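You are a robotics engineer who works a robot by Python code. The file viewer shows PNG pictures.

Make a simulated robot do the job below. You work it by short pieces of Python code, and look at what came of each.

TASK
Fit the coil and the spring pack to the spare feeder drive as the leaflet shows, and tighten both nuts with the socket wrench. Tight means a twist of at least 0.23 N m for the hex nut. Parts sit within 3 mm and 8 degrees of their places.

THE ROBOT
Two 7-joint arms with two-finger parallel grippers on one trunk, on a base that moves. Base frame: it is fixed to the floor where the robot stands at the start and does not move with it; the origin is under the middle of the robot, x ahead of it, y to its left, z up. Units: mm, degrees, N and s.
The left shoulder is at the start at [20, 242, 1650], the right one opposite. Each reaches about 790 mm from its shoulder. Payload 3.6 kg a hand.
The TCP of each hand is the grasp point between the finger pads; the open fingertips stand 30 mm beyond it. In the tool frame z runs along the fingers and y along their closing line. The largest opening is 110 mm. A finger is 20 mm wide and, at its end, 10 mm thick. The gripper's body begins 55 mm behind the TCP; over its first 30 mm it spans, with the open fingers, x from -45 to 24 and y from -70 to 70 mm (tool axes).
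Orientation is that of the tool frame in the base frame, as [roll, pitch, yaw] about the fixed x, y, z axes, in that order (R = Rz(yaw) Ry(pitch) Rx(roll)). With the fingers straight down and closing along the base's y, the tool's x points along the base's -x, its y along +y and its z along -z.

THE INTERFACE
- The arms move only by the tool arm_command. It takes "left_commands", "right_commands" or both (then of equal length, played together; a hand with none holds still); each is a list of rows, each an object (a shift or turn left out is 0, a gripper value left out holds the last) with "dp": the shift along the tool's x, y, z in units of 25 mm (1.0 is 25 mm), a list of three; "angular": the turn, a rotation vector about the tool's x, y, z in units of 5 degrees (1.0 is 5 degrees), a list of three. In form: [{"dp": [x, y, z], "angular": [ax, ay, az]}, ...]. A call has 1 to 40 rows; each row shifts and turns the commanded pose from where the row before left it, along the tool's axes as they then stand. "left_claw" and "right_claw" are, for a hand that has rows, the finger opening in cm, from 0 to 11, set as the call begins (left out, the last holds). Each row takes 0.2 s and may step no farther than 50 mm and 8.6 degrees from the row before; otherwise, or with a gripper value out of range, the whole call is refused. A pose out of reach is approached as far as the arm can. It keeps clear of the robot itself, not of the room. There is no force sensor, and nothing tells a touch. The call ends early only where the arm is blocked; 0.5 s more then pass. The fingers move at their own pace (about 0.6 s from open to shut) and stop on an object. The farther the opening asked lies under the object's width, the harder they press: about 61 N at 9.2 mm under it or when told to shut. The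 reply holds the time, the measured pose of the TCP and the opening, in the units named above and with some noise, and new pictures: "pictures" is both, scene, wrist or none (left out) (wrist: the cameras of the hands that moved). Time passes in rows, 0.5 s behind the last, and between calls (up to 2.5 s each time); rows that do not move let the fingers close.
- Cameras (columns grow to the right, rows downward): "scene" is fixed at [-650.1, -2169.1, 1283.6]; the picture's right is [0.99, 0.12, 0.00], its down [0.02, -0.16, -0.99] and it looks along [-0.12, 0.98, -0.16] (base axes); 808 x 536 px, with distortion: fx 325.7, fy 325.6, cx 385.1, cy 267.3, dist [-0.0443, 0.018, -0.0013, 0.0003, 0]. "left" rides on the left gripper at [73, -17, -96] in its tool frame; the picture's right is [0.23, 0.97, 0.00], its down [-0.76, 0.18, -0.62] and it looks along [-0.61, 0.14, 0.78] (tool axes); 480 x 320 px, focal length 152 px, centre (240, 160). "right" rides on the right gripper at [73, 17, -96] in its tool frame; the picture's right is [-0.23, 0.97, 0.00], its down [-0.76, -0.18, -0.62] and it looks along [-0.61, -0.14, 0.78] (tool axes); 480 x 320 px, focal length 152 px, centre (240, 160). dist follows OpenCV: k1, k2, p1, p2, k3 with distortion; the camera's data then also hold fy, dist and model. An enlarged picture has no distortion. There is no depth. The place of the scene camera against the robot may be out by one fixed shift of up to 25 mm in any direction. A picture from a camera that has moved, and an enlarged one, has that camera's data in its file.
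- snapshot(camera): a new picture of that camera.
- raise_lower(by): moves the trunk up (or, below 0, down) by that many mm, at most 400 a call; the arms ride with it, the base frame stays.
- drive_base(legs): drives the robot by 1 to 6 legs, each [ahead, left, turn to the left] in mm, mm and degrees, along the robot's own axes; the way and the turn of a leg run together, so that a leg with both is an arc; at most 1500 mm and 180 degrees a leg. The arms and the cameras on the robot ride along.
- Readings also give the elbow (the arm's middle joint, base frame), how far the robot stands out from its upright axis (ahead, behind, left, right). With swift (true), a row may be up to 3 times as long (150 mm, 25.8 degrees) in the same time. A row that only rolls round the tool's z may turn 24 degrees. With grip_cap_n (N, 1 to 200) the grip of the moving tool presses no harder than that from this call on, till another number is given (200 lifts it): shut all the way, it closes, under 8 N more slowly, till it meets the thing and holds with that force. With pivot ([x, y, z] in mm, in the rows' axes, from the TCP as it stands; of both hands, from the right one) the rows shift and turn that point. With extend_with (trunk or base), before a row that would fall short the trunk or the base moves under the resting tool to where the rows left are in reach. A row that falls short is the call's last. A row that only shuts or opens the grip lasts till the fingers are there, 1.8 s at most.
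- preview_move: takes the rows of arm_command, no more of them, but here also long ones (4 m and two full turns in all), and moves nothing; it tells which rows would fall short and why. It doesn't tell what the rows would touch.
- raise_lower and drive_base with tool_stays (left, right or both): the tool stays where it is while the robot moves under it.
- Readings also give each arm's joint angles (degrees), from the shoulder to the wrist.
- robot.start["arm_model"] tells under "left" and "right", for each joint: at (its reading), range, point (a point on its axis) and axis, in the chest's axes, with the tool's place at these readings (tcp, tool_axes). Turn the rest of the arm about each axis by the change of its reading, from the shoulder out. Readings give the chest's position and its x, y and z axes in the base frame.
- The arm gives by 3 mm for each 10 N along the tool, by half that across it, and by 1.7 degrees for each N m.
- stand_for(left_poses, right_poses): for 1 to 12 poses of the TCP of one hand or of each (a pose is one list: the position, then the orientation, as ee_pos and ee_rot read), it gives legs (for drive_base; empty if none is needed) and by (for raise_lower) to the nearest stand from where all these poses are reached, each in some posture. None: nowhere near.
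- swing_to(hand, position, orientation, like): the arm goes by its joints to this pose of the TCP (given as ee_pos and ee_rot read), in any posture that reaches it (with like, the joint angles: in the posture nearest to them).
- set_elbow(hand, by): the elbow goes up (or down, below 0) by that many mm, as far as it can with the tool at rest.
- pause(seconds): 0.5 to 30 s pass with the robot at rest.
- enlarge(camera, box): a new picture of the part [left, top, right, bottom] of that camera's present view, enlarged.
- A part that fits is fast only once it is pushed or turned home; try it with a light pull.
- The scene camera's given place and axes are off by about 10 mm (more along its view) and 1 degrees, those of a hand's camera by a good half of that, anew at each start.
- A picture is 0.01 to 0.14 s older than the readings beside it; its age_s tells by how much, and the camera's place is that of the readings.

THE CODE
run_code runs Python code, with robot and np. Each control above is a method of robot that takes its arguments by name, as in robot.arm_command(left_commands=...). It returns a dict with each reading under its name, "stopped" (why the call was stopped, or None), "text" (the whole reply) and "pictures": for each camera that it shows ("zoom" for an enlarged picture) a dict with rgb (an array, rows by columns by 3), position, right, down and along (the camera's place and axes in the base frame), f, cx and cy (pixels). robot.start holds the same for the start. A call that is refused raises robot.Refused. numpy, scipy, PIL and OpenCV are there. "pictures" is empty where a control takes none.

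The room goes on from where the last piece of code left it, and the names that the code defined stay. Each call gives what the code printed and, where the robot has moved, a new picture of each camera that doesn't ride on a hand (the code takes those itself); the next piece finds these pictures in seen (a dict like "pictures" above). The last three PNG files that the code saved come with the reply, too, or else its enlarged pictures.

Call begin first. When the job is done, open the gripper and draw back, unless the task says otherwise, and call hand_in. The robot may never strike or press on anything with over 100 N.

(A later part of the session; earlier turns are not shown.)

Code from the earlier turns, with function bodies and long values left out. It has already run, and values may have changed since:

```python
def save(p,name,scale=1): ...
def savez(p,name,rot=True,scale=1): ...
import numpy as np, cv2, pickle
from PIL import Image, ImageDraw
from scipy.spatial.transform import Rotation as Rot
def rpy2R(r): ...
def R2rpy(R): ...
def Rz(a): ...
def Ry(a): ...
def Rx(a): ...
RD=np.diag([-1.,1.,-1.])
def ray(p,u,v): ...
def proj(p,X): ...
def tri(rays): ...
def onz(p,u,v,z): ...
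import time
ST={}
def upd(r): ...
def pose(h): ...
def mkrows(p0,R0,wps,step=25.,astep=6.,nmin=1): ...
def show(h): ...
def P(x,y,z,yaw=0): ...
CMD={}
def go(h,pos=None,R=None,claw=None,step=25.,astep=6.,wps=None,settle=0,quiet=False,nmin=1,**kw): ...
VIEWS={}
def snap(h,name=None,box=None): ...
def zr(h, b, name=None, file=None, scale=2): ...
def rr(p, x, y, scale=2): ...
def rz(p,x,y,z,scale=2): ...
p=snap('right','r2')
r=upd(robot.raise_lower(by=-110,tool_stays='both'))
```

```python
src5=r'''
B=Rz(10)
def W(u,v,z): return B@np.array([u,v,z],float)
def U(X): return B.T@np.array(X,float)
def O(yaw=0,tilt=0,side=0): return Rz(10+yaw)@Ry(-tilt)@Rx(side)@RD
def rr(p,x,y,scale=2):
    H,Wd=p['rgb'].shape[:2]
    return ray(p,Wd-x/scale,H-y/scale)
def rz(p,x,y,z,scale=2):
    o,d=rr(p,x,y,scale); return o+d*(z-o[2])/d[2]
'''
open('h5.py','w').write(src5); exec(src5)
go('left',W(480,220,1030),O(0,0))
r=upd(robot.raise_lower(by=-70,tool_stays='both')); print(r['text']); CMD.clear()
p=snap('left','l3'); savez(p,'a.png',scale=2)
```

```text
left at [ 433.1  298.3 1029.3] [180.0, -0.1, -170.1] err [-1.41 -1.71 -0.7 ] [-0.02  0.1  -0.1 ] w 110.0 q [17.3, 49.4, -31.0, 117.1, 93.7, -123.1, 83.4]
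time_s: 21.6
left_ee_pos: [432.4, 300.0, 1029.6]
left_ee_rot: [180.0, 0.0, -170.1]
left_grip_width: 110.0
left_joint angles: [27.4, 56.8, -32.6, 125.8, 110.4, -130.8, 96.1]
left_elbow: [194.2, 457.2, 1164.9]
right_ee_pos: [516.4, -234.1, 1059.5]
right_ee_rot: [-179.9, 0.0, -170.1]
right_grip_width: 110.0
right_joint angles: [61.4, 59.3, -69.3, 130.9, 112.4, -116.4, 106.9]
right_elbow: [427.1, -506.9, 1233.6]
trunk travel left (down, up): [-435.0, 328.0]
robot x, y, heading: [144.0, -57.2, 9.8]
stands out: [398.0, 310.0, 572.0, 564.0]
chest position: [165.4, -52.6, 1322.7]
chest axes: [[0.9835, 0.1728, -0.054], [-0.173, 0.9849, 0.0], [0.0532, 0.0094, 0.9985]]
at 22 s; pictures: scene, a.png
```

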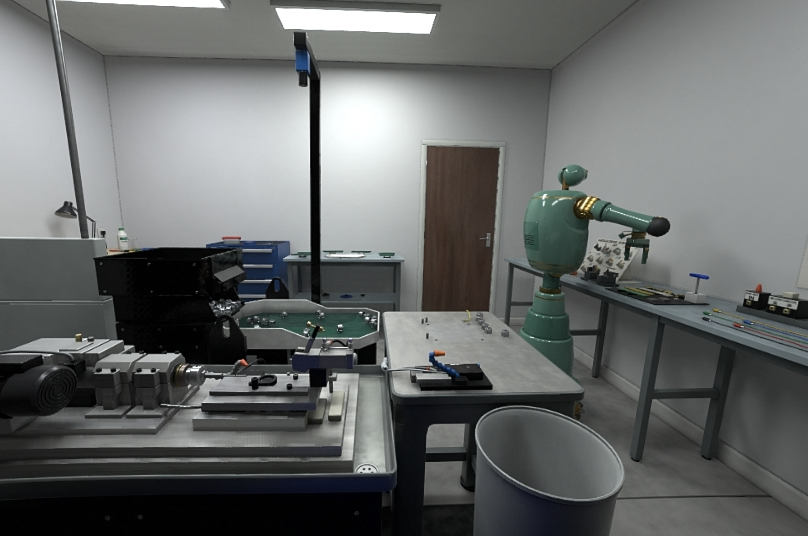

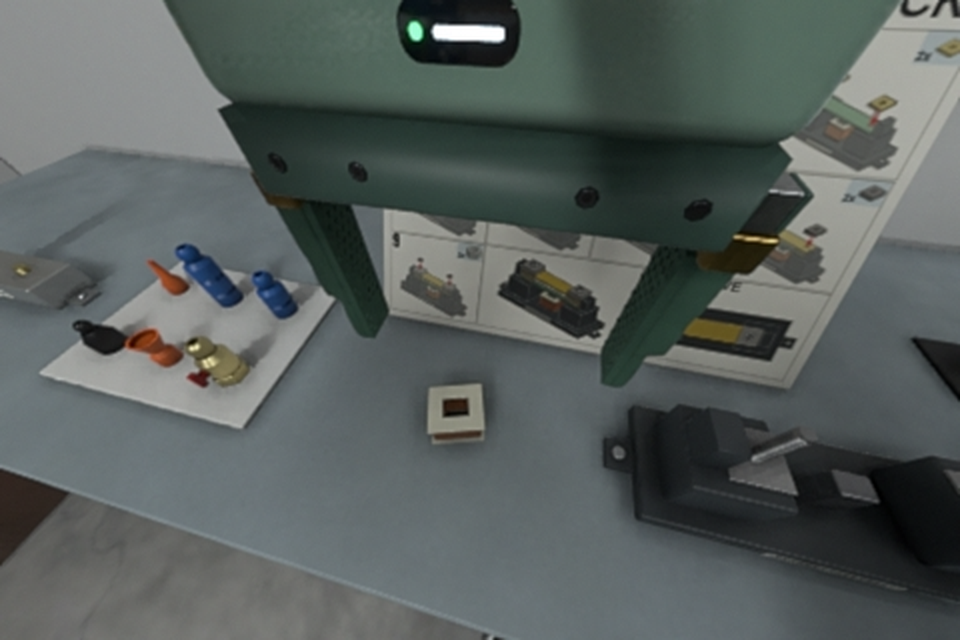

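```python
V=VIEWS
for nm,obs in {'BL':[('l1',284,367),('l2',278,461)],'BR':[('l1',538,421),('l2',634,561),('l3',791,388)],'p3':[('l1',437,232),('l2',490,293)],'stud':[('l1',460,407),('l2',566,572),('l3',806,436)],'coil':[('l1',298,415),('l2',297,556),('l3',455,407)]}.items():
    X,e=tri([rr(V[k],x,y) for k,x,y in obs]); print(nm,U(X),e)
```

```text
BL [614.4  372.73 847.85] [0.16, 0.16]
BR [600.78 -56.15 862.57] [3.12, 0.59, 3.67]
p3 [ 723.27  146.04 1087.03] [0.53, 0.53]
stud [500.34  39.47 955.16] [0.32, 0.8, 1.12]
coil [499.95 245.88 884.78] [1.11, 2.19, 1.19]
at 22 s; pictures: none, as the robot has not moved
```

```python
src6=r'''
LO=W(605,372,852); LX=W(0,-1,0); LY=W(0.449,0,0.893)
def leafviews(h,tag):
    p=snap(h,tag)
    g=np.array([LO+LX*a+LY*b for a in np.linspace(10,420,42) for b in np.linspace(10,300,30)])
    d=(g-p['position'])@p['along']; g=g[d>30]
    uv=proj(p,g); ok=(uv[:,0]>0)&(uv[:,0]<480)&(uv[:,1]>0)&(uv[:,1]<205)
    uv=uv[ok]
    if len(uv)<20: return []
    out=[]
    for x0 in range(0,480,160):
        for y0 in (0,100):
            n=((uv[:,0]>x0)&(uv[:,0]<x0+160)&(uv[:,1]>y0)&(uv[:,1]<y0+106)).sum()
            if n>40: out.append(snap(h,None,[x0,y0,x0+160,y0+106.6667]))
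    return out
'''
open('h6.py','w').write(src6); exec(src6)
CAL={'left':[],'right':[]}
t0=time.time()
for i,(u,v,z,yw,tl,sd) in enumerate([(480,220,1030,0,0,0),(490,260,1030,-25,25,0),(470,180,1060,25,35,0),(470,200,1080,0,50,20),(470,200,1060,0,30,-25),(490,130,1040,-10,15,0),(480,260,1030,-45,15,0),(480,160,1030,40,15,10)]):
    r=go('left',W(u,v,z),O(yw,tl,sd),settle=2)
    CAL['left'].append(leafviews('left','cl%d'%i)); print(len(CAL['left'][-1]),time.time()-t0)
im=np.vstack([np.hstack([np.rot90(VIEWS['cl%d'%(i*4+j)]['rgb'],2) for j in range(4)]) for i in range(2)]); Image.fromarray(im).save('a.png')
print({k:v for k,v in CAL['left'][-1][0].items() if k!='rgb'})
```

```text
left at [ 435.4  299.7 1029.5] [-180.0, -0.2, -169.8] err [ 0.89 -0.31 -0.5 ] [-0.04  0.2   0.2 ] w 110.0 q [28.0, 56.5, -33.0, 125.1, 110.6, -131.0, 96.3]
2 2.7907931804656982
left at [ 437.6  340.5 1029.6] [-180.0, 25.2, 165.1] err [ 0.19 -0.64 -0.4 ] [-0.05 -0.19  0.1 ] w 110.0 q [-9.0, 52.1, 6.2, 131.3, 84.5, -99.4, 35.1]
2 6.2334465980529785
!! ['left hand out of reach, approached as far as the arm can: row 6 (row 6: joint 4 at its end (1 is at the shoulder); short by 11.0 mm and 6.0 degrees)']
left at [ 436.7  296.  1047.1] [178.5, 30.3, -167.6] err [  5.1   37.12 -12.9 ] [ -0.74   4.84 -21.78] w 110.0 q [-1.7, 44.3, -8.4, 143.9, 67.4, -119.5, 81.5]
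4 10.368369102478027
!! ['left hand out of reach, approached as far as the arm can: row 1 (row 1: joint 4 at its end (1 is at the shoulder); short by 8.0 mm and 5.0 degrees)']
left at [ 435.7  296.  1045.6] [178.5, 30.7, -167.7] err [  7.57  17.42 -34.4 ] [-17.59  16.02  -9.77] w 110.0 q [-2.3, 44.2, -8.2, 143.9, 66.4, -118.5, 80.6]
4 14.22171688079834
left at [ 429.4  278.2 1060.6] [-154.8, 29.8, -169.9] err [ 1.27 -0.38  0.6 ] [-0.21  0.17  0.  ] w 110.0 q [-13.7, 44.6, 12.7, 139.0, 90.1, -93.3, 50.6]
3 17.740917444229126
left at [ 459.9  212.9 1040.5] [180.0, 14.7, -179.9] err [-0.08 -0.21  0.5 ] [-0.   0.3  0.1] w 110.0 q [29.8, 44.1, -39.3, 134.4, 94.3, -133.4, 98.4]
2 20.888190031051636
left at [ 427.4  338.4 1031.4] [-179.7, 15.1, 145.0] err [-0.16 -1.    1.4 ] [-0.29  0.08 -0.08] w 110.0 q [0.6, 58.1, -2.1, 126.9, 100.0, -109.8, 24.0]
2 23.874128818511963
left at [ 444.7  240.2 1031.8] [170.1, 15.1, -130.1] err [-0.22 -0.72  1.8 ] [ 0.01 -0.14 -0.13] w 110.0 q [60.3, 48.3, -76.0, 128.0, 112.1, -141.5, 170.7]
3 28.621898889541626
{'position': array([ 411.7,  146.9, 1101.1]), 'right': array([-0.9 ,  0.41,  0.1 ]), 'down': array([0.31, 0.48, 0.82]), 'along': array([ 0.29,  0.77, -0.56]), 'f': 456.6, 'cx': 719.8, 'cy': 479.9, 'age_s': 0.015, 'hand': 'left', 'tcp': (array([ 444.7,  240.2, 1031.8]), array([[-0.62, -0.78,  0.03],
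       [-0.74,  0.6 ,  0.31],
       [-0.26,  0.17, -0.95]]))}
at 35 s; pictures: scene, a.png
```

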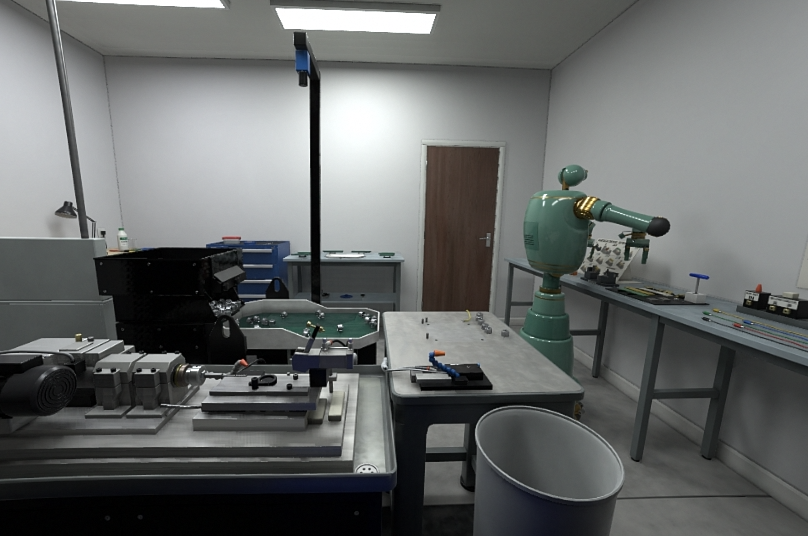

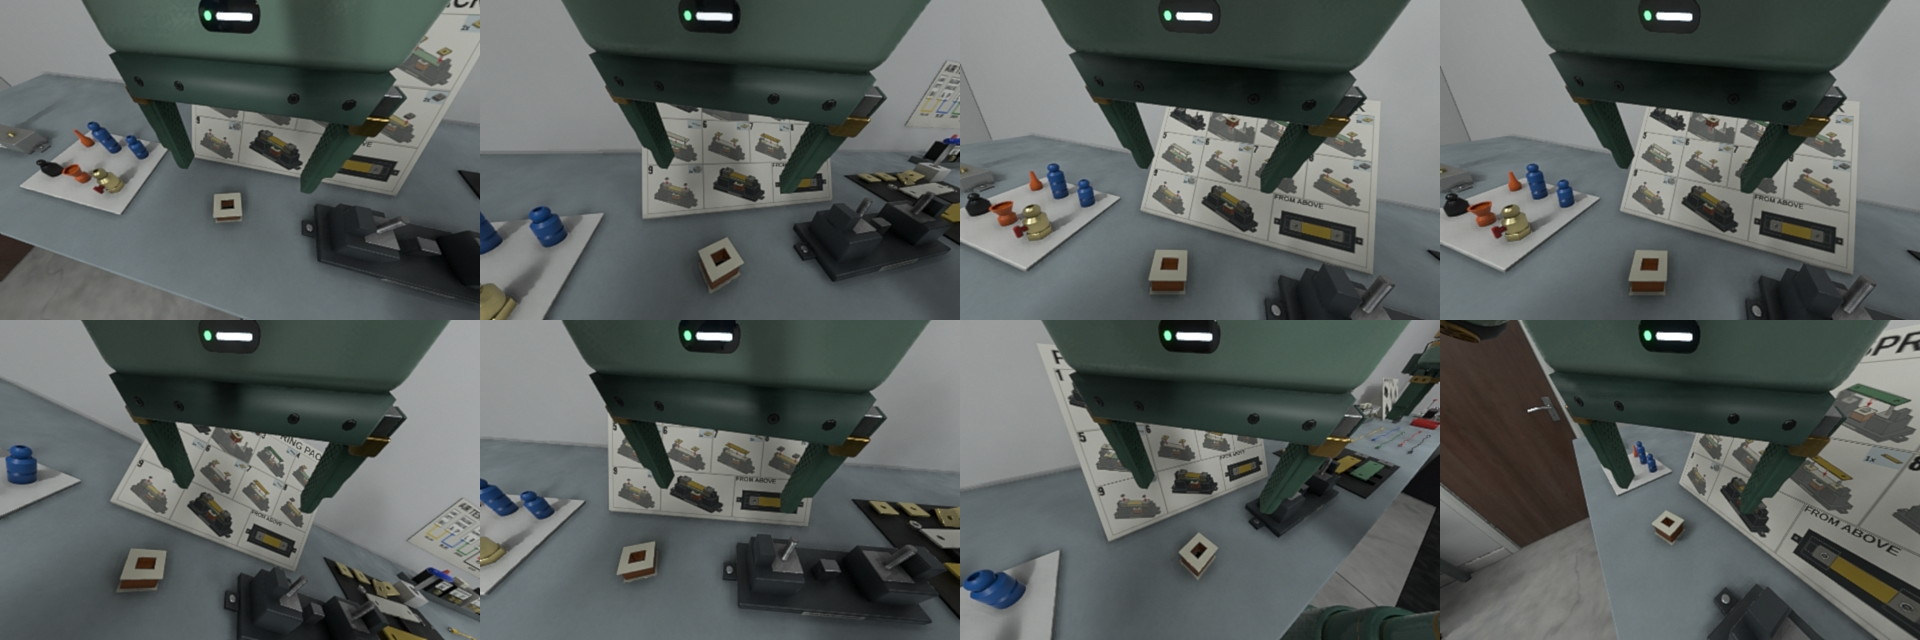

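```python
go('left',W(480,340,1040),O(-20,0))
for i,(u,v,z,yw,tl,sd) in enumerate([(480,-100,1040,25,15,0),(490,20,1040,0,0,0),(490,40,1040,20,25,0),(500,20,1060,45,35,0),(500,20,1070,15,35,20),(500,30,1060,15,30,-20),(490,40,1040,-20,15,0),(490,-20,1040,60,15,0)]):
    r=go('right',W(u,v,z),O(yw,tl,sd),settle=2)
    CAL['right'].append(leafviews('right','cr%d'%i)); print(len(CAL['right'][-1]))
im=np.vstack([np.hstack([np.rot90(VIEWS['cr%d'%(i*4+j)]['rgb'],2) for j in range(4)]) for i in range(2)]); Image.fromarray(im).save('a.png')
pickle.dump((CAL,VIEWS),open('cal.pkl','wb'))
```

```text
left at [ 413.5  417.8 1041.1] [-179.5, 0.0, 170.0] err [-0.17 -0.39  1.1 ] [-0.49  0.09  0.  ] w 110.0 q [40.2, 82.6, -50.3, 116.3, 108.9, -97.3, 41.9]
right at [ 491.4  -16.2 1039.7] [-179.9, 14.9, -144.9] err [ 1.33 -1.07 -0.3 ] [-0.14  0.03  0.07] w 110.0 q [61.6, 20.8, -79.3, 121.6, 91.4, -121.5, 108.8]
2
right at [ 478.8  104.2 1040.7] [179.8, 0.0, -170.0] err [-0.28 -0.58  0.7 ] [ 0.2   0.03 -0.  ] w 110.0 q [68.7, -4.6, -81.3, 88.1, 107.3, -122.5, 131.1]
2
right at [ 476.3  124.4 1041.4] [179.7, 25.1, -150.2] err [ 0.69 -0.08  1.4 ] [ 0.29  0.05 -0.07] w 110.0 q [64.3, -3.3, -86.2, 101.6, 77.2, -117.7, 117.5]
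2
right at [ 489.   106.1 1059.7] [179.8, 35.3, -125.1] err [ 0.07 -0.42 -0.3 ] [ 0.34 -0.04  0.02] w 110.0 q [63.7, 9.4, -84.5, 113.8, 63.9, -96.6, 84.0]
3
right at [ 490.3  105.  1069.5] [159.6, 35.0, -154.8] err [ 1.37 -1.52 -0.5 ] [0.3  0.14 0.43] w 110.0 q [57.4, 10.9, -78.9, 116.6, 58.7, -96.2, 102.7]
3
right at [ 489.2  116.1 1058.9] [-160.2, 30.0, -155.3] err [ 2.01 -0.27 -1.1 ] [ 0.16  0.07 -0.2 ] w 110.0 q [73.2, -14.3, -94.3, 91.1, 98.6, -144.9, 148.2]
4
right at [ 475.9  123.2 1040.1] [179.7, 14.7, 170.0] err [ 0.29 -1.28  0.1 ] [0.34 0.25 0.08] w 110.0 q [71.2, -10.9, -87.9, 87.3, 99.5, -126.4, 159.6]
3
right at [ 486.4   65.7 1039.1] [179.8, 15.1, -109.9] err [ 0.37  0.31 -0.9 ] [0.16 0.15 0.15] w 110.0 q [60.4, 9.4, -75.9, 107.6, 90.5, -113.2, 65.8]
1
at 53 s; pictures: scene, a.png
```

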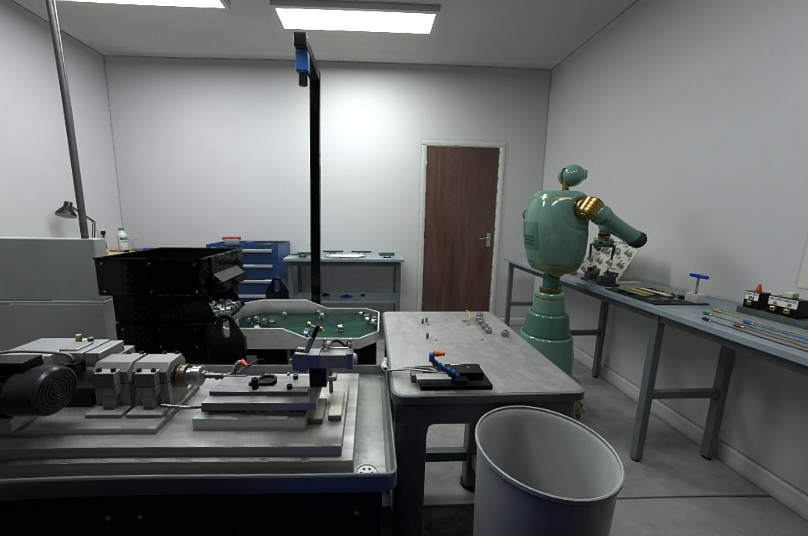

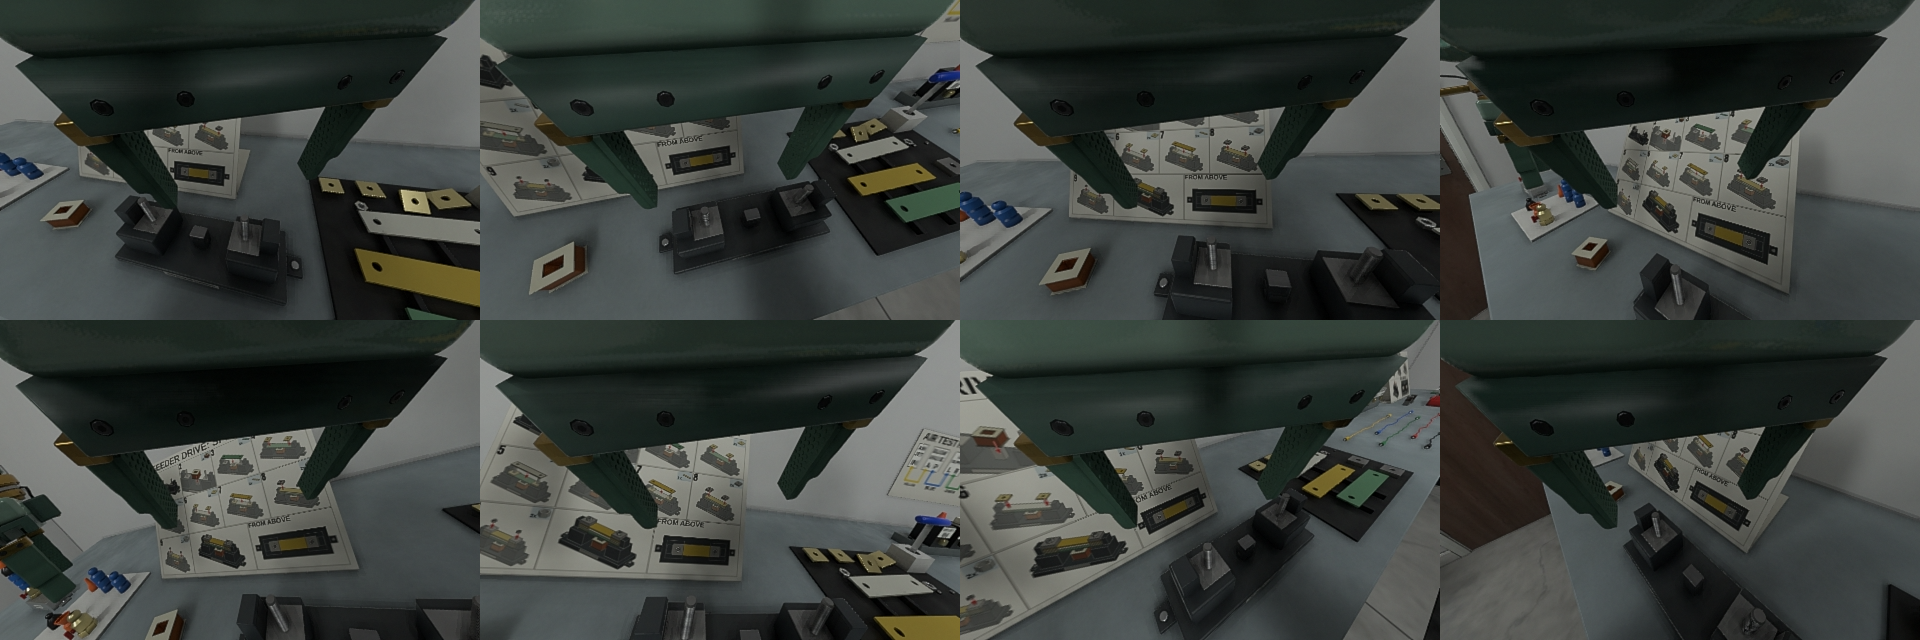

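```python
src7=r'''
from scipy.optimize import least_squares
from scipy.sparse import lil_matrix
CORR={'left':np.zeros(7),'right':np.zeros(7),'scene':np.zeros(7)}
def cam(p,c=None):
    if c is None: c=CORR[p['hand']]
    A=np.array([p['right'],p['down'],p['along']],float).T
    Uu,_,Vt=np.linalg.svd(A); A=Uu@Vt
    o=np.array(p['position'],float)+A@c[:3]
    A=A@Rot.from_rotvec(np.radians(c[3:6])).as_matrix()
    return o,A,p['f']*(1+c[6]/100)
def proj(p,X,c=None):
    o,A,f=cam(p,c); d=(np.array(X,float)-o)@A
    return np.stack([p['cx']+f*d[...,0]/d[...,2],p['cy']+f*d[...,1]/d[...,2]],-1)
def ray(p,u,v):
    o,A,f=cam(p); d=A@np.array([(u-p['cx'])/f,(v-p['cy'])/f,1.]); return o,d/np.linalg.norm(d)
def rectify(p,o,ex,ey,w,h,s,gray=False):
    a,b=np.meshgrid((np.arange(int(w*s))+.5)/s,(np.arange(int(h*s))+.5)/s)
    X=o+a[...,None]*ex+b[...,None]*ey
    uv=(proj(p,X)-.5).astype(np.float32)
    co,A,f=cam(p); front=((X-co)@A[:,2])>1
    im=cv2.remap(p['rgb'],uv[...,0],uv[...,1],cv2.INTER_CUBIC)
    H,Wd=p['rgb'].shape[:2]
    m=(uv[...,0]>1)&(uv[...,0]<Wd-2)&(uv[...,1]>1)&(uv[...,1]<H-2)&front
    im[~m]=0
    return im,m
'''
open('h7.py','w').write(src7); exec(src7)
tiles=[(h,i,p) for h in CAL for i,l in enumerate(CAL[h]) for p in l]
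sift=cv2.SIFT_create(contrastThreshold=0.02)
F=[]
S=2.0
TOP=LO+LY*320
for h,i,p in tiles:
    im,m=rectify(p,TOP,LX,-LY,440,330,S)
    g=cv2.cvtColor(im,cv2.COLOR_RGB2GRAY)
    green=(im[...,1].astype(int)>im[...,0].astype(int)*1.25+3)
    green=cv2.morphologyEx(green.astype(np.uint8),cv2.MORPH_OPEN,np.ones((15,15)))>0
    m=cv2.erode((m&~green).astype(np.uint8),np.ones((15,15)))
    g=np.clip(g*(200/max(1,np.percentile(g[m>0],90) if m.sum()>100 else 200)),0,255).astype(np.uint8)
    k,d=sift.detectAndCompute(g,m)
    F.append((np.array([x.pt for x in k]).reshape(-1,2),d))
pairs=[]
for a in range(len(tiles)):
    for b in range(a+1,len(tiles)):
        if tiles[a][:2]==tiles[b][:2] or len(F[a][0])<5 or len(F[b][0])<5: continue
        D=np.linalg.norm(F[a][1][:,None]-F[b][1][None],axis=2)
        far=np.linalg.norm(F[a][0][:,None]-F[b][0][None],axis=2)>60
        D[far]=1e4
        j=D.argmin(1); s=np.sort(D,1); ok=(s[:,0]<0.7*s[:,1])&(s[:,0]<220)
        if ok.sum()<8: continue
        pa=F[a][0][ok]; pb=F[b][0][j[ok]]
        Hm,inl=cv2.findHomography(pa,pb,cv2.RANSAC,1.0)
        if Hm is None or inl.sum()<8: continue
        inl=inl.ravel()>0
        idx=np.where(inl)[0]; np.random.shuffle(idx); idx=idx[:25]
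        f=lambda q,p: proj(p,TOP+((q[:,0:1]+.25)/S)*LX-((q[:,1:2]+.25)/S)*LY)
        pairs.append((a,b,f(pa[idx],tiles[a][2]),f(pb[idx],tiles[b][2])))
print(len(tiles),len(pairs),sum(len(x[2]) for x in pairs))
LN=np.cross(LX,LY)
def res(x):
    c={'left':x[:7],'right':x[7:14]}
    n=LN+x[14]*LX+x[15]*LY; n/=np.linalg.norm(n); p0=LO+LX*200+LY*100+LN*x[16]
    cams=[cam(p,c[h]) for h,i,p in tiles]
    def bp(t,uv):
        o,A,f=cams[t]; p=tiles[t][2]
        d=np.c_[(uv[:,0]-p['cx'])/f,(uv[:,1]-p['cy'])/f,np.ones(len(uv))]@A.T
        return o+d*(((p0-o)@n)/(d@n))[:,None]
    out=[]
    for a,b,ua,ub in pairs:
        e=bp(a,ua)-bp(b,ub); out.append(e@LX); out.append(e@LY)
    return np.concatenate(out)
s=least_squares(res,np.zeros(17),loss='soft_l1',f_scale=0.3); print(s.x, np.median(abs(s.fun)),np.sqrt((s.fun**2).mean()))
xs=s.x
def res2(y): 
    x=np.insert(y,[6,12],0); return res(x)
s2=least_squares(res2,np.delete(xs,[6,13]),loss='soft_l1',f_scale=0.3); print(np.insert(s2.x,[6,12],0), np.median(abs(s2.fun)),np.sqrt((s2.fun**2).mean()))
```

```text
Python died in this piece (out of memory, or a crash in a library). The names are as they were before it; the robot is as its last call left it.
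at 53 s; pictures: none, as the robot has not moved
```

```python
import os
print(os.path.exists('h7.py'), os.getcwd(), os.cpu_count())
exec(open('h7.py').read())
tiles=[(h,i,p) for h in CAL for i,l in enumerate(CAL[h]) for p in l]
sift=cv2.SIFT_create(nfeatures=600,contrastThreshold=0.02)
F=[]
S=2.0
TOP=LO+LY*320
for h,i,p in tiles:
    im,m=rectify(p,TOP,LX,-LY,440,330,S)
    g=cv2.cvtColor(im,cv2.COLOR_RGB2GRAY)
    green=(im[...,1].astype(int)>im[...,0].astype(int)*1.25+3)
    green=cv2.morphologyEx(green.astype(np.uint8),cv2.MORPH_OPEN,np.ones((15,15),np.uint8))>0
    m=cv2.erode((m&~green).astype(np.uint8),np.ones((15,15),np.uint8))
    g=np.clip(g*(200/max(1,np.percentile(g[m>0],90) if m.sum()>100 else 200)),0,255).astype(np.uint8)
    k,d=sift.detectAndCompute(g,m)
    F.append((np.array([x.pt for x in k]).reshape(-1,2),d))
print([len(f[0]) for f in F])
del sift,k
```

```text
True /workdir/runs/start0 2
[514, 569, 154, 543, 325, 515, 176, 550, 315, 508, 182, 557, 521, 535, 194, 533, 265, 556, 119, 125, 274, 545, 586, 355, 555, 513, 573, 479, 55, 384, 552, 575, 580, 76, 142, 559, 181, 460, 547, 230, 197, 567]
at 53 s; pictures: none, as the robot has not moved
```

```python
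from scipy.spatial.distance import cdist
pairs=[]
for a in range(len(tiles)):
    for b in range(a+1,len(tiles)):
        if tiles[a][:2]==tiles[b][:2] or len(F[a][0])<5 or len(F[b][0])<5: continue
        D=cdist(F[a][1],F[b][1])
        D[cdist(F[a][0],F[b][0])>60]=1e4
        j=D.argmin(1); s=np.partition(D,1,axis=1); ok=(s[:,0]<0.7*s[:,1])&(s[:,0]<220)
        if ok.sum()<8: continue
        pa=F[a][0][ok]; pb=F[b][0][j[ok]]
        Hm,inl=cv2.findHomography(pa,pb,cv2.RANSAC,1.0)
        if Hm is None or inl.sum()<8: continue
        inl=inl.ravel()>0
        idx=np.where(inl)[0]; np.random.shuffle(idx); idx=idx[:25]
        f=lambda q,p: proj(p,TOP+((q[:,0:1]+.25)/S)*LX-((q[:,1:2]+.25)/S)*LY)
        pairs.append((a,b,f(pa[idx],tiles[a][2]),f(pb[idx],tiles[b][2])))
print(len(tiles),len(pairs),sum(len(x[2]) for x in pairs))
LN=np.cross(LX,LY)
def res(x):
    c={'left':x[:7],'right':x[7:14]}
    n=LN+x[14]*LX+x[15]*LY; n/=np.linalg.norm(n); p0=LO+LX*200+LY*100+LN*x[16]
    cams=[cam(p,c[h]) for h,i,p in tiles]
    def bp(t,uv):
        o,A,f=cams[t]; p=tiles[t][2]
        d=np.c_[(uv[:,0]-p['cx'])/f,(uv[:,1]-p['cy'])/f,np.ones(len(uv))]@A.T
        return o+d*(((p0-o)@n)/(d@n))[:,None]
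    out=[]
    for a,b,ua,ub in pairs:
        e=bp(a,ua)-bp(b,ub); out.append(e@LX); out.append(e@LY)
    return np.concatenate(out)
s=least_squares(res,np.zeros(17),loss='soft_l1',f_scale=0.3,max_nfev=30); print(s.x, np.median(abs(s.fun)),np.sqrt((s.fun**2).mean()))
xs=s.x
def res2(y): 
    x=np.insert(y,[6,12],0); return res(x)
s2=least_squares(res2,np.delete(xs,[6,13]),loss='soft_l1',f_scale=0.3,max_nfev=30); print(np.insert(s2.x,[6,12],0), np.median(abs(s2.fun)),np.sqrt((s2.fun**2).mean()))
```

```text
42 347 7033
[ 3.08 -7.47 -9.2  -0.29  0.39  0.09  0.04  4.97  2.63 10.88 -0.05 -0.45 -0.68 -0.17 -0.01  0.05 10.23] 0.5929105920141847 2.1471314152379524
[ 3.15 -7.41 -9.1  -0.29  0.38  0.09  0.    5.02  2.65 10.46 -0.04 -0.45 -0.67  0.   -0.01  0.05 10.21] 0.597976613923926 2.147142239858002
at 53 s; pictures: none, as the robot has not moved
```

```python
r_=s.fun; k=0; M={}
for a,b,ua,ub in pairs:
    n=len(ua); e=np.c_[r_[k:k+n],r_[k+n:k+2*n]]; k+=2*n
    M.setdefault((tiles[a][0][0]+str(tiles[a][1]),tiles[b][0][0]+str(tiles[b][1])),[]).append(e)
names=['l%d'%i for i in range(8)]+['r%d'%i for i in range(8)]
for a in names:
    print(a,' '.join('%5.1f'%np.median(np.linalg.norm(np.vstack(M[(a,b)]),axis=1)) if (a,b) in M else '    -' for b in names))
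for h in CAL:
    for i,l in enumerate(CAL[h]):
        p=l[0]; t,Rt=p['tcp']
        print(h,i,Rt.T@(p['position']-t), np.round(Rt.T@p['along'],4).tolist(), [q['age_s'] for q in l], np.ptp([q['position'] for q in l],axis=0))
```

```text
l0     -   2.6   1.1   1.7   1.4   1.0   2.2   2.1   3.3   1.9   1.5   1.5   1.2   1.1   1.2   1.5
l1     -     -   1.7   1.1   1.3   2.0   0.9   0.5   1.2   0.6   1.1   0.9   1.2   1.3   1.3   1.2
l2     -     -     -   0.8   0.9   1.6   1.8   1.3   2.0   1.2   1.5   1.1   0.7   1.3   0.8   1.0
l3     -     -     -     -   0.5   1.2   1.2   0.6   1.7   0.7   1.0   0.5   0.6   0.8   0.9   0.6
l4     -     -     -     -     -   0.9   1.0   1.0   2.0   0.7   0.7   0.4   0.9   0.4   0.8   0.2
l5     -     -     -     -     -     -   1.3   1.7   2.6   1.4   0.6   1.1   1.5   0.6   1.1   0.7
l6     -     -     -     -     -     -     -   1.1   2.1   1.3   0.4   0.8   1.5   0.6   1.3   0.6
l7     -     -     -     -     -     -     -     -   1.4   0.4   0.8   0.3   0.8   0.9   1.2   0.9
r0     -     -     -     -     -     -     -     -     -   1.4   2.2   1.4   1.2   2.1   1.9   1.9
r1     -     -     -     -     -     -     -     -     -     -   1.0   0.5   0.6   1.2   1.0   0.8
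r2     -     -     -     -     -     -     -     -     -     -     -   0.5   1.2   0.4   1.1   0.5
r3     -     -     -     -     -     -     -     -     -     -     -     -   0.7   0.5   1.1   0.5
r4     -     -     -     -     -     -     -     -     -     -     -     -     -   1.0   0.7   0.9
r5     -     -     -     -     -     -     -     -     -     -     -     -     -     -   1.0   0.5
r6     -     -     -     -     -     -     -     -     -     -     -     -     -     -     -   0.9
r7     -     -     -     -     -     -     -     -     -     -     -     -     -     -     -     -
left 0 [ 73.74 -16.66 -95.14] [-0.6075, 0.1434, 0.7814] [0.021, 0.021] [0. 0. 0.]
left 1 [ 71.9 -18.  -96.5] [-0.6053, 0.1424, 0.7832] [0.028, 0.028] [0. 0. 0.]
left 2 [ 73.51 -17.23 -96.37] [-0.6081, 0.1429, 0.781] [0.033, 0.033, 0.033, 0.033] [0. 0. 0.]
left 3 [ 72.4  -17.11 -96.62] [-0.6076, 0.1408, 0.7817] [0.018, 0.018, 0.018, 0.018] [0. 0. 0.]
left 4 [ 72.64 -19.35 -96.99] [-0.6077, 0.1417, 0.7814] [0.04, 0.04, 0.04] [0. 0. 0.]
left 5 [ 72.66 -18.34 -95.57] [-0.6074, 0.1445, 0.781] [0.013, 0.013] [0. 0. 0.]
left 6 [ 72.47 -18.01 -95.69] [-0.6065, 0.1412, 0.7825] [0.019, 0.019] [0. 0. 0.]
left 7 [ 71.37 -18.68 -95.67] [-0.6057, 0.1433, 0.7827] [0.015, 0.015, 0.015] [0. 0. 0.]
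right 0 [ 71.79  17.97 -97.05] [-0.6078, -0.1412, 0.7814] [0.037, 0.037] [0. 0. 0.]
right 1 [ 73.32  16.41 -94.54] [-0.6078, -0.141, 0.7814] [0.043, 0.043] [0. 0. 0.]
right 2 [ 74.11  17.22 -94.59] [-0.6067, -0.143, 0.7818] [0.016, 0.016] [0. 0. 0.]
right 3 [ 72.5   18.14 -94.77] [-0.6067, -0.1415, 0.7822] [0.038, 0.038, 0.038] [0. 0. 0.]
right 4 [ 71.76  19.11 -94.17] [-0.6062, -0.1434, 0.7823] [0.026, 0.026, 0.026] [0. 0. 0.]
right 5 [ 74.04  16.32 -97.09] [-0.6078, -0.1404, 0.7815] [0.033, 0.033, 0.033, 0.033] [0. 0. 0.]
right 6 [ 72.17  19.59 -94.61] [-0.606, -0.1423, 0.7827] [0.039, 0.039, 0.039] [0. 0. 0.]
right 7 [ 71.98  17.13 -94.14] [-0.6061, -0.1419, 0.7826] [0.034] [0. 0. 0.]
at 53 s; pictures: none, as the robot has not moved
```

```python
cmdR=[(480,-100,1040,25,15,0),(490,20,1040,0,0,0),(490,40,1040,20,25,0),(500,20,1060,45,35,0),(500,20,1070,15,35,20),(500,30,1060,15,30,-20),(490,40,1040,-20,15,0),(490,-20,1040,60,15,0)]
cmdL=[(480,220,1030,0,0,0),(490,260,1030,-25,25,0),None,None,(470,200,1060,0,30,-25),(490,130,1040,-10,15,0),(480,260,1030,-45,15,0),(480,160,1030,40,15,10)]
def axes(p): 
    A=np.array([p['right'],p['down'],p['along']],float).T; Uu,_,Vt=np.linalg.svd(A); return Uu@Vt
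NOM={}
for h in CAL:
    NOM[h]=(np.array([73,17 if h=='right' else -17,-96.]), Rot.from_matrix([l[0]['tcp'][1].T@axes(l[0]) for l in CAL[h]]).mean().as_matrix())
    print(h,np.round(NOM[h][1].T,4).tolist())
def fit(mode,hands=('right',),skip=()):
    PP={}
    for h in hands:
        for i,l in enumerate(CAL[h]):
            p=l[0]; t0,A0=NOM[h]; c=(cmdR if h=='right' else cmdL)[i]
            if c is None or (h,i) in skip: continue
            opts={'cam':(np.array(p['position']),axes(p)),'tcp':(p['tcp'][0]+p['tcp'][1]@t0,p['tcp'][1]@A0),'cmd':(W(*c[:3])+O(*c[3:])@t0,O(*c[3:])@A0)}
            ms=mode.split('+')
            PP[(h,i)]=(np.mean([opts[m][0] for m in ms],0),Rot.from_matrix([opts[m][1] for m in ms]).mean().as_matrix())
    pr=[x for x in pairs if tiles[x[0]][:2] in PP and tiles[x[1]][:2] in PP]
    def res(x):
        n=LN+x[6]*LX+x[7]*LY; n/=np.linalg.norm(n); p0=LO+LX*200+LY*100+LN*x[8]
        dR=Rot.from_rotvec(np.radians(x[3:6])).as_matrix()
        def bp(t,uv):
            p=tiles[t][2]; o,A=PP[tiles[t][:2]]; o=o+A@x[:3]; A=A@dR; f=p['f']
            d=np.c_[(uv[:,0]-p['cx'])/f,(uv[:,1]-p['cy'])/f,np.ones(len(uv))]@A.T
            return o+d*(((p0-o)@n)/(d@n))[:,None]
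        out=[]
        for a,b,ua,ub in pr:
            e=bp(a,ua)-bp(b,ub); out.append(e@LX); out.append(e@LY)
        return np.concatenate(out)
    s=least_squares(res,np.zeros(9),loss='soft_l1',f_scale=0.3,max_nfev=30); print(hands,mode,s.x, np.median(abs(s.fun)).round(3),np.percentile(abs(s.fun),90).round(3))
for h in ('right','left'):
  for m in ('cam','tcp','cmd','cam+tcp','cam+tcp+cmd'): fit(m,(h,))
```

```text
left [[0.2279, 0.9737, -0.0005], [-0.7613, 0.1779, -0.6235], [-0.607, 0.1425, 0.7818]]
right [[-0.2272, 0.9739, 0.0003], [-0.7616, -0.1774, -0.6233], [-0.6069, -0.1418, 0.782]]
('right',) cam [ 6.77  4.12 10.45  0.13 -0.83 -0.87 -0.01  0.05  9.35] 0.428 1.019
('right',) tcp [ 2.13 -0.45 11.28 -0.23 -0.04 -0.2  -0.    0.06  8.15] 0.569 1.331
('right',) cmd [ 6.83  0.08 12.91  0.05 -0.75 -0.51 -0.01  0.06  7.19] 0.578 1.338
('right',) cam+tcp [ 4.44  1.97 10.86 -0.04 -0.44 -0.53 -0.01  0.05  8.81] 0.309 0.737
('right',) cam+tcp+cmd [ 5.44  1.4  11.52  0.01 -0.58 -0.55 -0.01  0.05  8.17] 0.274 0.636
('left',) cam [ 2.98 -7.7  -8.3  -0.12  0.43  0.5  -0.    0.06 10.26] 0.637 1.525
('left',) tcp [ 1.2  -9.21 -6.36 -0.03  0.37  0.36 -0.01  0.06  9.21] 0.421 1.07
('left',) cmd [  0.34 -11.21  -7.32  -0.08   0.38   0.16  -0.01   0.05   7.65] 0.679 2.281
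('left',) cam+tcp [ 2.19 -8.29 -7.26 -0.04  0.4   0.41 -0.01  0.06  9.69] 0.428 1.076
('left',) cam+tcp+cmd [ 1.93 -8.93 -7.46 -0.09  0.35  0.31 -0.01  0.06  8.96] 0.37 0.953
at 53 s; pictures: none, as the robot has not moved
```

```python
go('right',W(490,40,1040),O(15,20),settle=2)
T=[]
base=W(490,40,1040)
for d in [(0,0,0),(0,0,0),(0,1,0),(0,2,0),(0,3,0),(0,2,0),(0,1,0),(0,0,0),(0,0,-10),(0,0,-20),(0,0,0),(0,0,0)]:
    go('right',base+W(*d),O(15,20),quiet=True,settle=1)
    p=snap('right',None,[190,90,310,170]); T.append((d,p))
    t,Rt=p['tcp']; t0,A0=NOM['right']
    print(d,'tcp',U(t-base)-d,'cam',U(p['position']-O(15,20)@t0-base)-d,'rot',np.degrees(Rot.from_matrix(Rt@O(15,20).T).as_rotvec()),np.degrees(Rot.from_matrix(axes(p)@(O(15,20)@A0).T).as_rotvec()),ST['right_joint angles'])
savez(p,'a.png')
```

```text
right at [ 477.5  125.  1038.6] [179.7, 19.8, -154.9] err [ 1.89  0.52 -1.4 ] [0.17 0.3  0.2 ] w 110.0 q [62.4, -5.4, -82.3, 97.7, 83.6, -123.8, 121.5]
(0, 0, 0) tcp [ 1.85  0.2  -1.3 ] cam [ 2.35  0.07 -0.64] rot [0.17 0.3  0.2 ] [0.24 0.37 0.17] [62.4, -5.4, -82.3, 97.7, 83.6, -123.8, 121.5]
(0, 0, 0) tcp [ 1.93  0.09 -1.3 ] cam [ 2.45  0.06 -0.74] rot [0.17 0.3  0.2 ] [0.24 0.37 0.17] [62.4, -5.4, -82.3, 97.7, 83.6, -123.8, 121.5]
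(0, 1, 0) tcp [ 1.38 -0.61  1.6 ] cam [ 2.72 -0.59 -0.94] rot [0.17 0.3  0.2 ] [0.2  0.22 0.18] [62.5, -5.6, -82.2, 97.4, 83.6, -123.8, 121.4]
(0, 2, 0) tcp [ 0.58 -0.36  0.8 ] cam [ 2.1  -0.46 -0.44] rot [0.17 0.3  0.2 ] [0.22 0.18 0.17] [62.4, -5.7, -82.3, 97.4, 83.5, -123.8, 121.5]
(0, 3, 0) tcp [ 1.46  0.72 -1.3 ] cam [ 1.22 -0.7   0.46] rot [0.17 0.3  0.2 ] [0.23 0.26 0.11] [62.4, -6.0, -82.3, 97.0, 83.3, -123.6, 121.2]
(0, 2, 0) tcp [ 0.21 -1.31 -1.9 ] cam [ 1.09 -1.   -1.64] rot [0.17 0.3  0.2 ] [0.19 0.27 0.06] [62.4, -5.8, -82.3, 97.3, 83.4, -123.6, 121.3]
(0, 1, 0) tcp [ 0.15 -0.09  0.8 ] cam [ 0.51 -1.01 -0.54] rot [0.17 0.3  0.2 ] [0.21 0.26 0.16] [62.4, -5.6, -82.4, 97.6, 83.6, -123.8, 121.6]
(0, 0, 0) tcp [ 0.6  -0.59 -0.9 ] cam [ 1.74  0.08 -0.74] rot [0.17 0.3  0.2 ] [0.22 0.3  0.21] [62.4, -5.5, -82.4, 97.7, 83.5, -123.7, 121.5]
(0, 0, -10) tcp [ 0.19 -0.62  0.7 ] cam [ 1.19 -0.74 -0.04] rot [0.17 0.3  0.2 ] [0.12 0.23 0.1 ] [61.4, -5.2, -82.9, 97.2, 81.6, -122.4, 120.4]
(0, 0, -20) tcp [ 0.44 -1.48  0.  ] cam [ 1.2  -1.86  0.76] rot [0.17 0.3  0.2 ] [0.22 0.24 0.11] [60.3, -5.0, -83.5, 96.4, 79.5, -120.7, 119.0]
(0, 0, 0) tcp [ 0.34 -0.34  0.2 ] cam [ 1.57 -0.91  0.16] rot [0.17 0.3  0.2 ] [0.2  0.28 0.23] [62.6, -5.4, -82.4, 97.8, 83.7, -123.7, 121.6]
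(0, 0, 0) tcp [ 0.45 -0.26  0.2 ] cam [ 1.69 -0.83  0.16] rot [0.17 0.3  0.2 ] [0.18 0.26 0.21] [62.6, -5.4, -82.4, 97.8, 83.7, -123.7, 121.6]
at 62 s; pictures: scene, a.png
```

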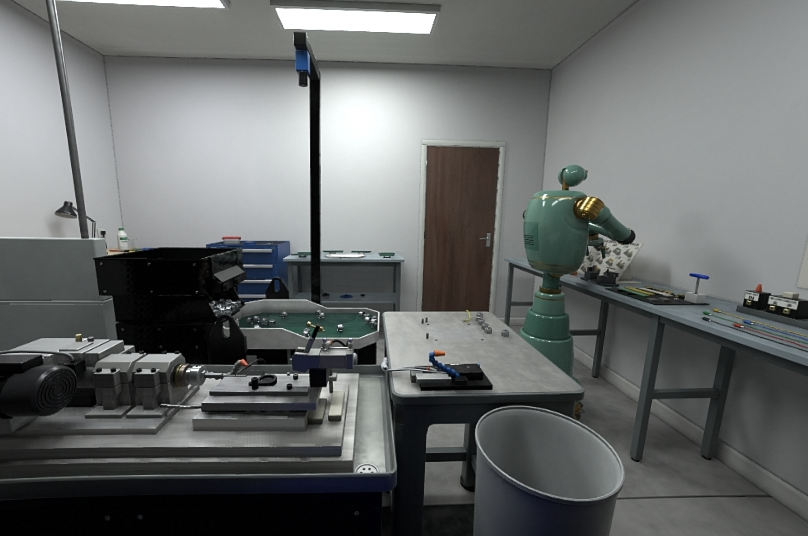

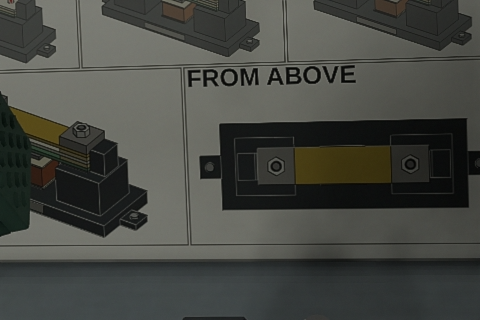

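```python
CORR['right']=np.array([5.2,1.6,11.3,0.0,-0.52,-0.55,0]); CORR['left']=np.array([2.0,-8.7,-7.4,-0.07,0.37,0.34,0])
n=LN-0.01*LX+0.055*LY; n/=np.linalg.norm(n); p0=LO+LX*200+LY*100+LN*8.7
def withpose(p,t,Rt):
    q=dict(p); t0,A0=NOM[p['hand']]; A=Rt@A0; q['position']=t+Rt@t0; q['right'],q['down'],q['along']=A.T; return q
g0=cv2.cvtColor(T[0][1]['rgb'],cv2.COLOR_RGB2GRAY)
m=np.zeros_like(g0); m[10:240,60:470]=1
k0=cv2.goodFeaturesToTrack(g0,80,0.03,8,mask=m)
q0=withpose(T[0][1],base,O(15,20))
X=[]
for k in k0[:,0]:
    o,d=ray(q0,k[0]+.5,k[1]+.5); X.append(o+d*((p0-o)@n)/(d@n))
X=np.array(X)
for d,p in T:
    q=withpose(p,base+W(*d),O(15,20)); pred=(proj(q,X)-.5).astype(np.float32)[:,None]
    g=cv2.cvtColor(p['rgb'],cv2.COLOR_RGB2GRAY)
    k1,st,er=cv2.calcOpticalFlowPyrLK(g0,g,k0,pred.copy(),winSize=(15,15),maxLevel=1,flags=cv2.OPTFLOW_USE_INITIAL_FLOW)
    ok=st[:,0]>0
    f=lambda x:(proj(withpose(p,base+W(*d)+W(*x),O(15,20)),X[ok])-.5-k1[ok,0]).ravel()
    s=least_squares(f,np.zeros(3),loss='soft_l1',f_scale=0.3); print(d,s.x,np.median(abs(s.fun)).round(2))
```

```text
(0, 0, 0) [0. 0. 0.] 0.0
(0, 0, 0) [ 0.04 -0.12  0.05] 0.04
(0, 1, 0) [0.66 0.08 0.33] 0.09
(0, 2, 0) [ 0.03 -0.39 -0.01] 0.09
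(0, 3, 0) [ 0.24  0.19 -0.42] 0.06
(0, 2, 0) [ 0.3  -0.21 -0.6 ] 0.09
(0, 1, 0) [-0.41  0.21 -0.16] 0.07
(0, 0, 0) [ 0.05  0.27 -0.52] 0.06
(0, 0, -10) [-0.34 -0.2   0.31] 0.06
(0, 0, -20) [ 0.13 -0.45  0.26] 0.08
(0, 0, 0) [-0.23 -0.17  0.44] 0.06
(0, 0, 0) [-0.06 -0.2   0.52] 0.1
at 62 s; pictures: none, as the robot has not moved
```

```python
src8=r'''
OFF={'left':np.zeros(3),'right':np.zeros(3)}
HIST={'left':[],'right':[]}
_go0=go
def go(h,*a,**k):
    had=h in CMD
    r=_go0(h,*a,**k)
    if not had or h not in CMD: HIST[h]=[]
    if h in CMD: HIST[h].append(pose(h)[0]-CMD[h][0])
    return r
def axes(p): 
    A=np.array([p['right'],p['down'],p['along']],float).T; Uu,_,Vt=np.linalg.svd(A); return Uu@Vt
def off(h):
    H=HIST[h][-15:]
    return np.median(H,0) if len(H)>4 else (np.mean(H,0) if H else np.zeros(3))
def snap(h,name=None,box=None,raw=False):
    if box is None: p=robot.snapshot(camera=h)['pictures'][h]
    else: p=robot.enlarge(camera=h,box=[float(b) for b in box])['pictures']['zoom']
    p=dict(p); p['hand']=h
    if h!='scene':
        t,Rt=pose(h); t0,A0=NOM[h]
        Rc=axes(p)@A0.T
        Rm=Rot.from_matrix([Rt,Rc]).mean().as_matrix()
        tc=np.array(p['position'])-Rm@t0
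        p['read']=(t,tc)
        tm=(t+tc)/2
        if h in CMD and not raw:
            p['cmd']=CMD[h]
            tm=0.4*tm+0.6*(CMD[h][0]+off(h))
        p['tcp']=(tm,Rm); p['position']=tm+Rm@t0; p['right'],p['down'],p['along']=(Rm@A0).T
    if name: VIEWS[name]=p
    return p
def zat(h,X,half,name=None,file=None,scale=2,raw=False):
    # zoom on world point X, showing +-half mm across the picture
    t,Rt=pose(h); t0,A0=NOM[h]; A=Rt@A0
    q={'hand':h,'position':t+Rt@t0,'right':A[:,0],'down':A[:,1],'along':A[:,2],'f':152.3,'cx':240.,'cy':160.}
    o,Ac,f=cam(q); dz=(np.array(X)-o)@Ac[:,2]
    c=proj(q,X); w=min(240,max(20,half*152.3/dz)); hh=w*2/3
    cx=np.clip(c[0],w,480-w); cy=np.clip(c[1],hh,320-hh)
    p=snap(h,name,[cx-w,cy-hh,cx+w,cy+hh],raw=raw)
    if file: savez(p,file,scale=scale)
    return p
def mont(ps,file,cols=2,scale=1.5):
    ims=[np.rot90(p['rgb'],2) if isinstance(p,dict) else p for p in ps]
    H=max(i.shape[0] for i in ims); Wd=max(i.shape[1] for i in ims)
    rows=(len(ims)+cols-1)//cols
    M=np.zeros((H*rows,Wd*cols,3),np.uint8)
    for k,i in enumerate(ims): M[(k//cols)*H:(k//cols)*H+i.shape[0],(k%cols)*Wd:(k%cols)*Wd+i.shape[1]]=i
    im=Image.fromarray(M); im.resize((int(im.width*scale),int(im.height*scale)),Image.LANCZOS).save(file)
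def bright(im,g=0.6):
    return (255*(im/255.)**g).astype(np.uint8)
def top(p,u,v,z,half=30,s=8,grid=10,halfv=None,g=0.7):
    # orthographic top view on plane z: up=+u, right=-v
    hv=halfv or half
    im,m=rectify(p,W(u+half,v+hv,z),W(0,-1,0),W(-1,0,0),2*hv,2*half,s)
    im=bright(im,g).copy()
    if grid:
        for uu in np.arange(np.ceil((u-half)/grid)*grid,u+half,grid):
            y=int(round((u+half-uu)*s)); cv2.putText(im,'%d'%uu,(0,y+4),0,0.35,(255,255,0),1)
            for vv in np.arange(np.ceil((v-hv)/grid)*grid,v+hv,grid):
                x=int(round((v+hv-vv)*s)); cv2.drawMarker(im,(x,y),(255,0,0),cv2.MARKER_CROSS,5,1)
        for vv in np.arange(np.ceil((v-hv)/grid)*grid,v+hv,grid):
            x=int(round((v+hv-vv)*s)); cv2.putText(im,'%d'%vv,(x-12,10),0,0.35,(255,255,0),1)
    return im
'''
open('h8.py','w').write(src8); exec(src8)
HIST['right']=[np.array([0.9,-0.4,-0.2])]*5
for i,(u,v,z,yw,tl) in enumerate([(490,-40,1020,0,0),(520,-40,1020,0,-20),(450,-40,1020,0,25)]):
    go('right',W(u,v,z),O(yw,tl),settle=1)
    snap('right','d%d'%i)
    zat('right',W(495,-30,920),130,'dz%d'%i,'abc'[i]+'.png')
    zat('right',W(495,40,930),45,'dl%d'%i); zat('right',W(495,-100,930),45,'dr%d'%i); zat('right',W(495,-30,890),45,'dc%d'%i)
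```

```text
right at [ 489.9   44.1 1019. ] [179.6, 0.0, -170.0] err [ 0.4 -1.6 -1. ] [ 0.39  0.07 -0.  ] w 110.0 q [62.9, 6.1, -78.5, 98.5, 105.2, -125.5, 130.7]
right at [ 518.9   49.7 1020.1] [179.9, -20.2, -169.9] err [-0.15 -1.2   0.1 ] [0.06 0.21 0.07] w 110.0 q [66.2, 1.0, -75.0, 74.4, 125.1, -128.2, 117.0]
right at [ 451.5   38.6 1019.5] [179.7, 25.1, -170.1] err [ 1.39 -0.15 -0.5 ] [ 0.28 -0.05  0.03] w 110.0 q [63.8, 5.2, -92.9, 116.7, 86.2, -133.5, 154.5]
at 67 s; pictures: scene, a.png, b.png, c.png
```

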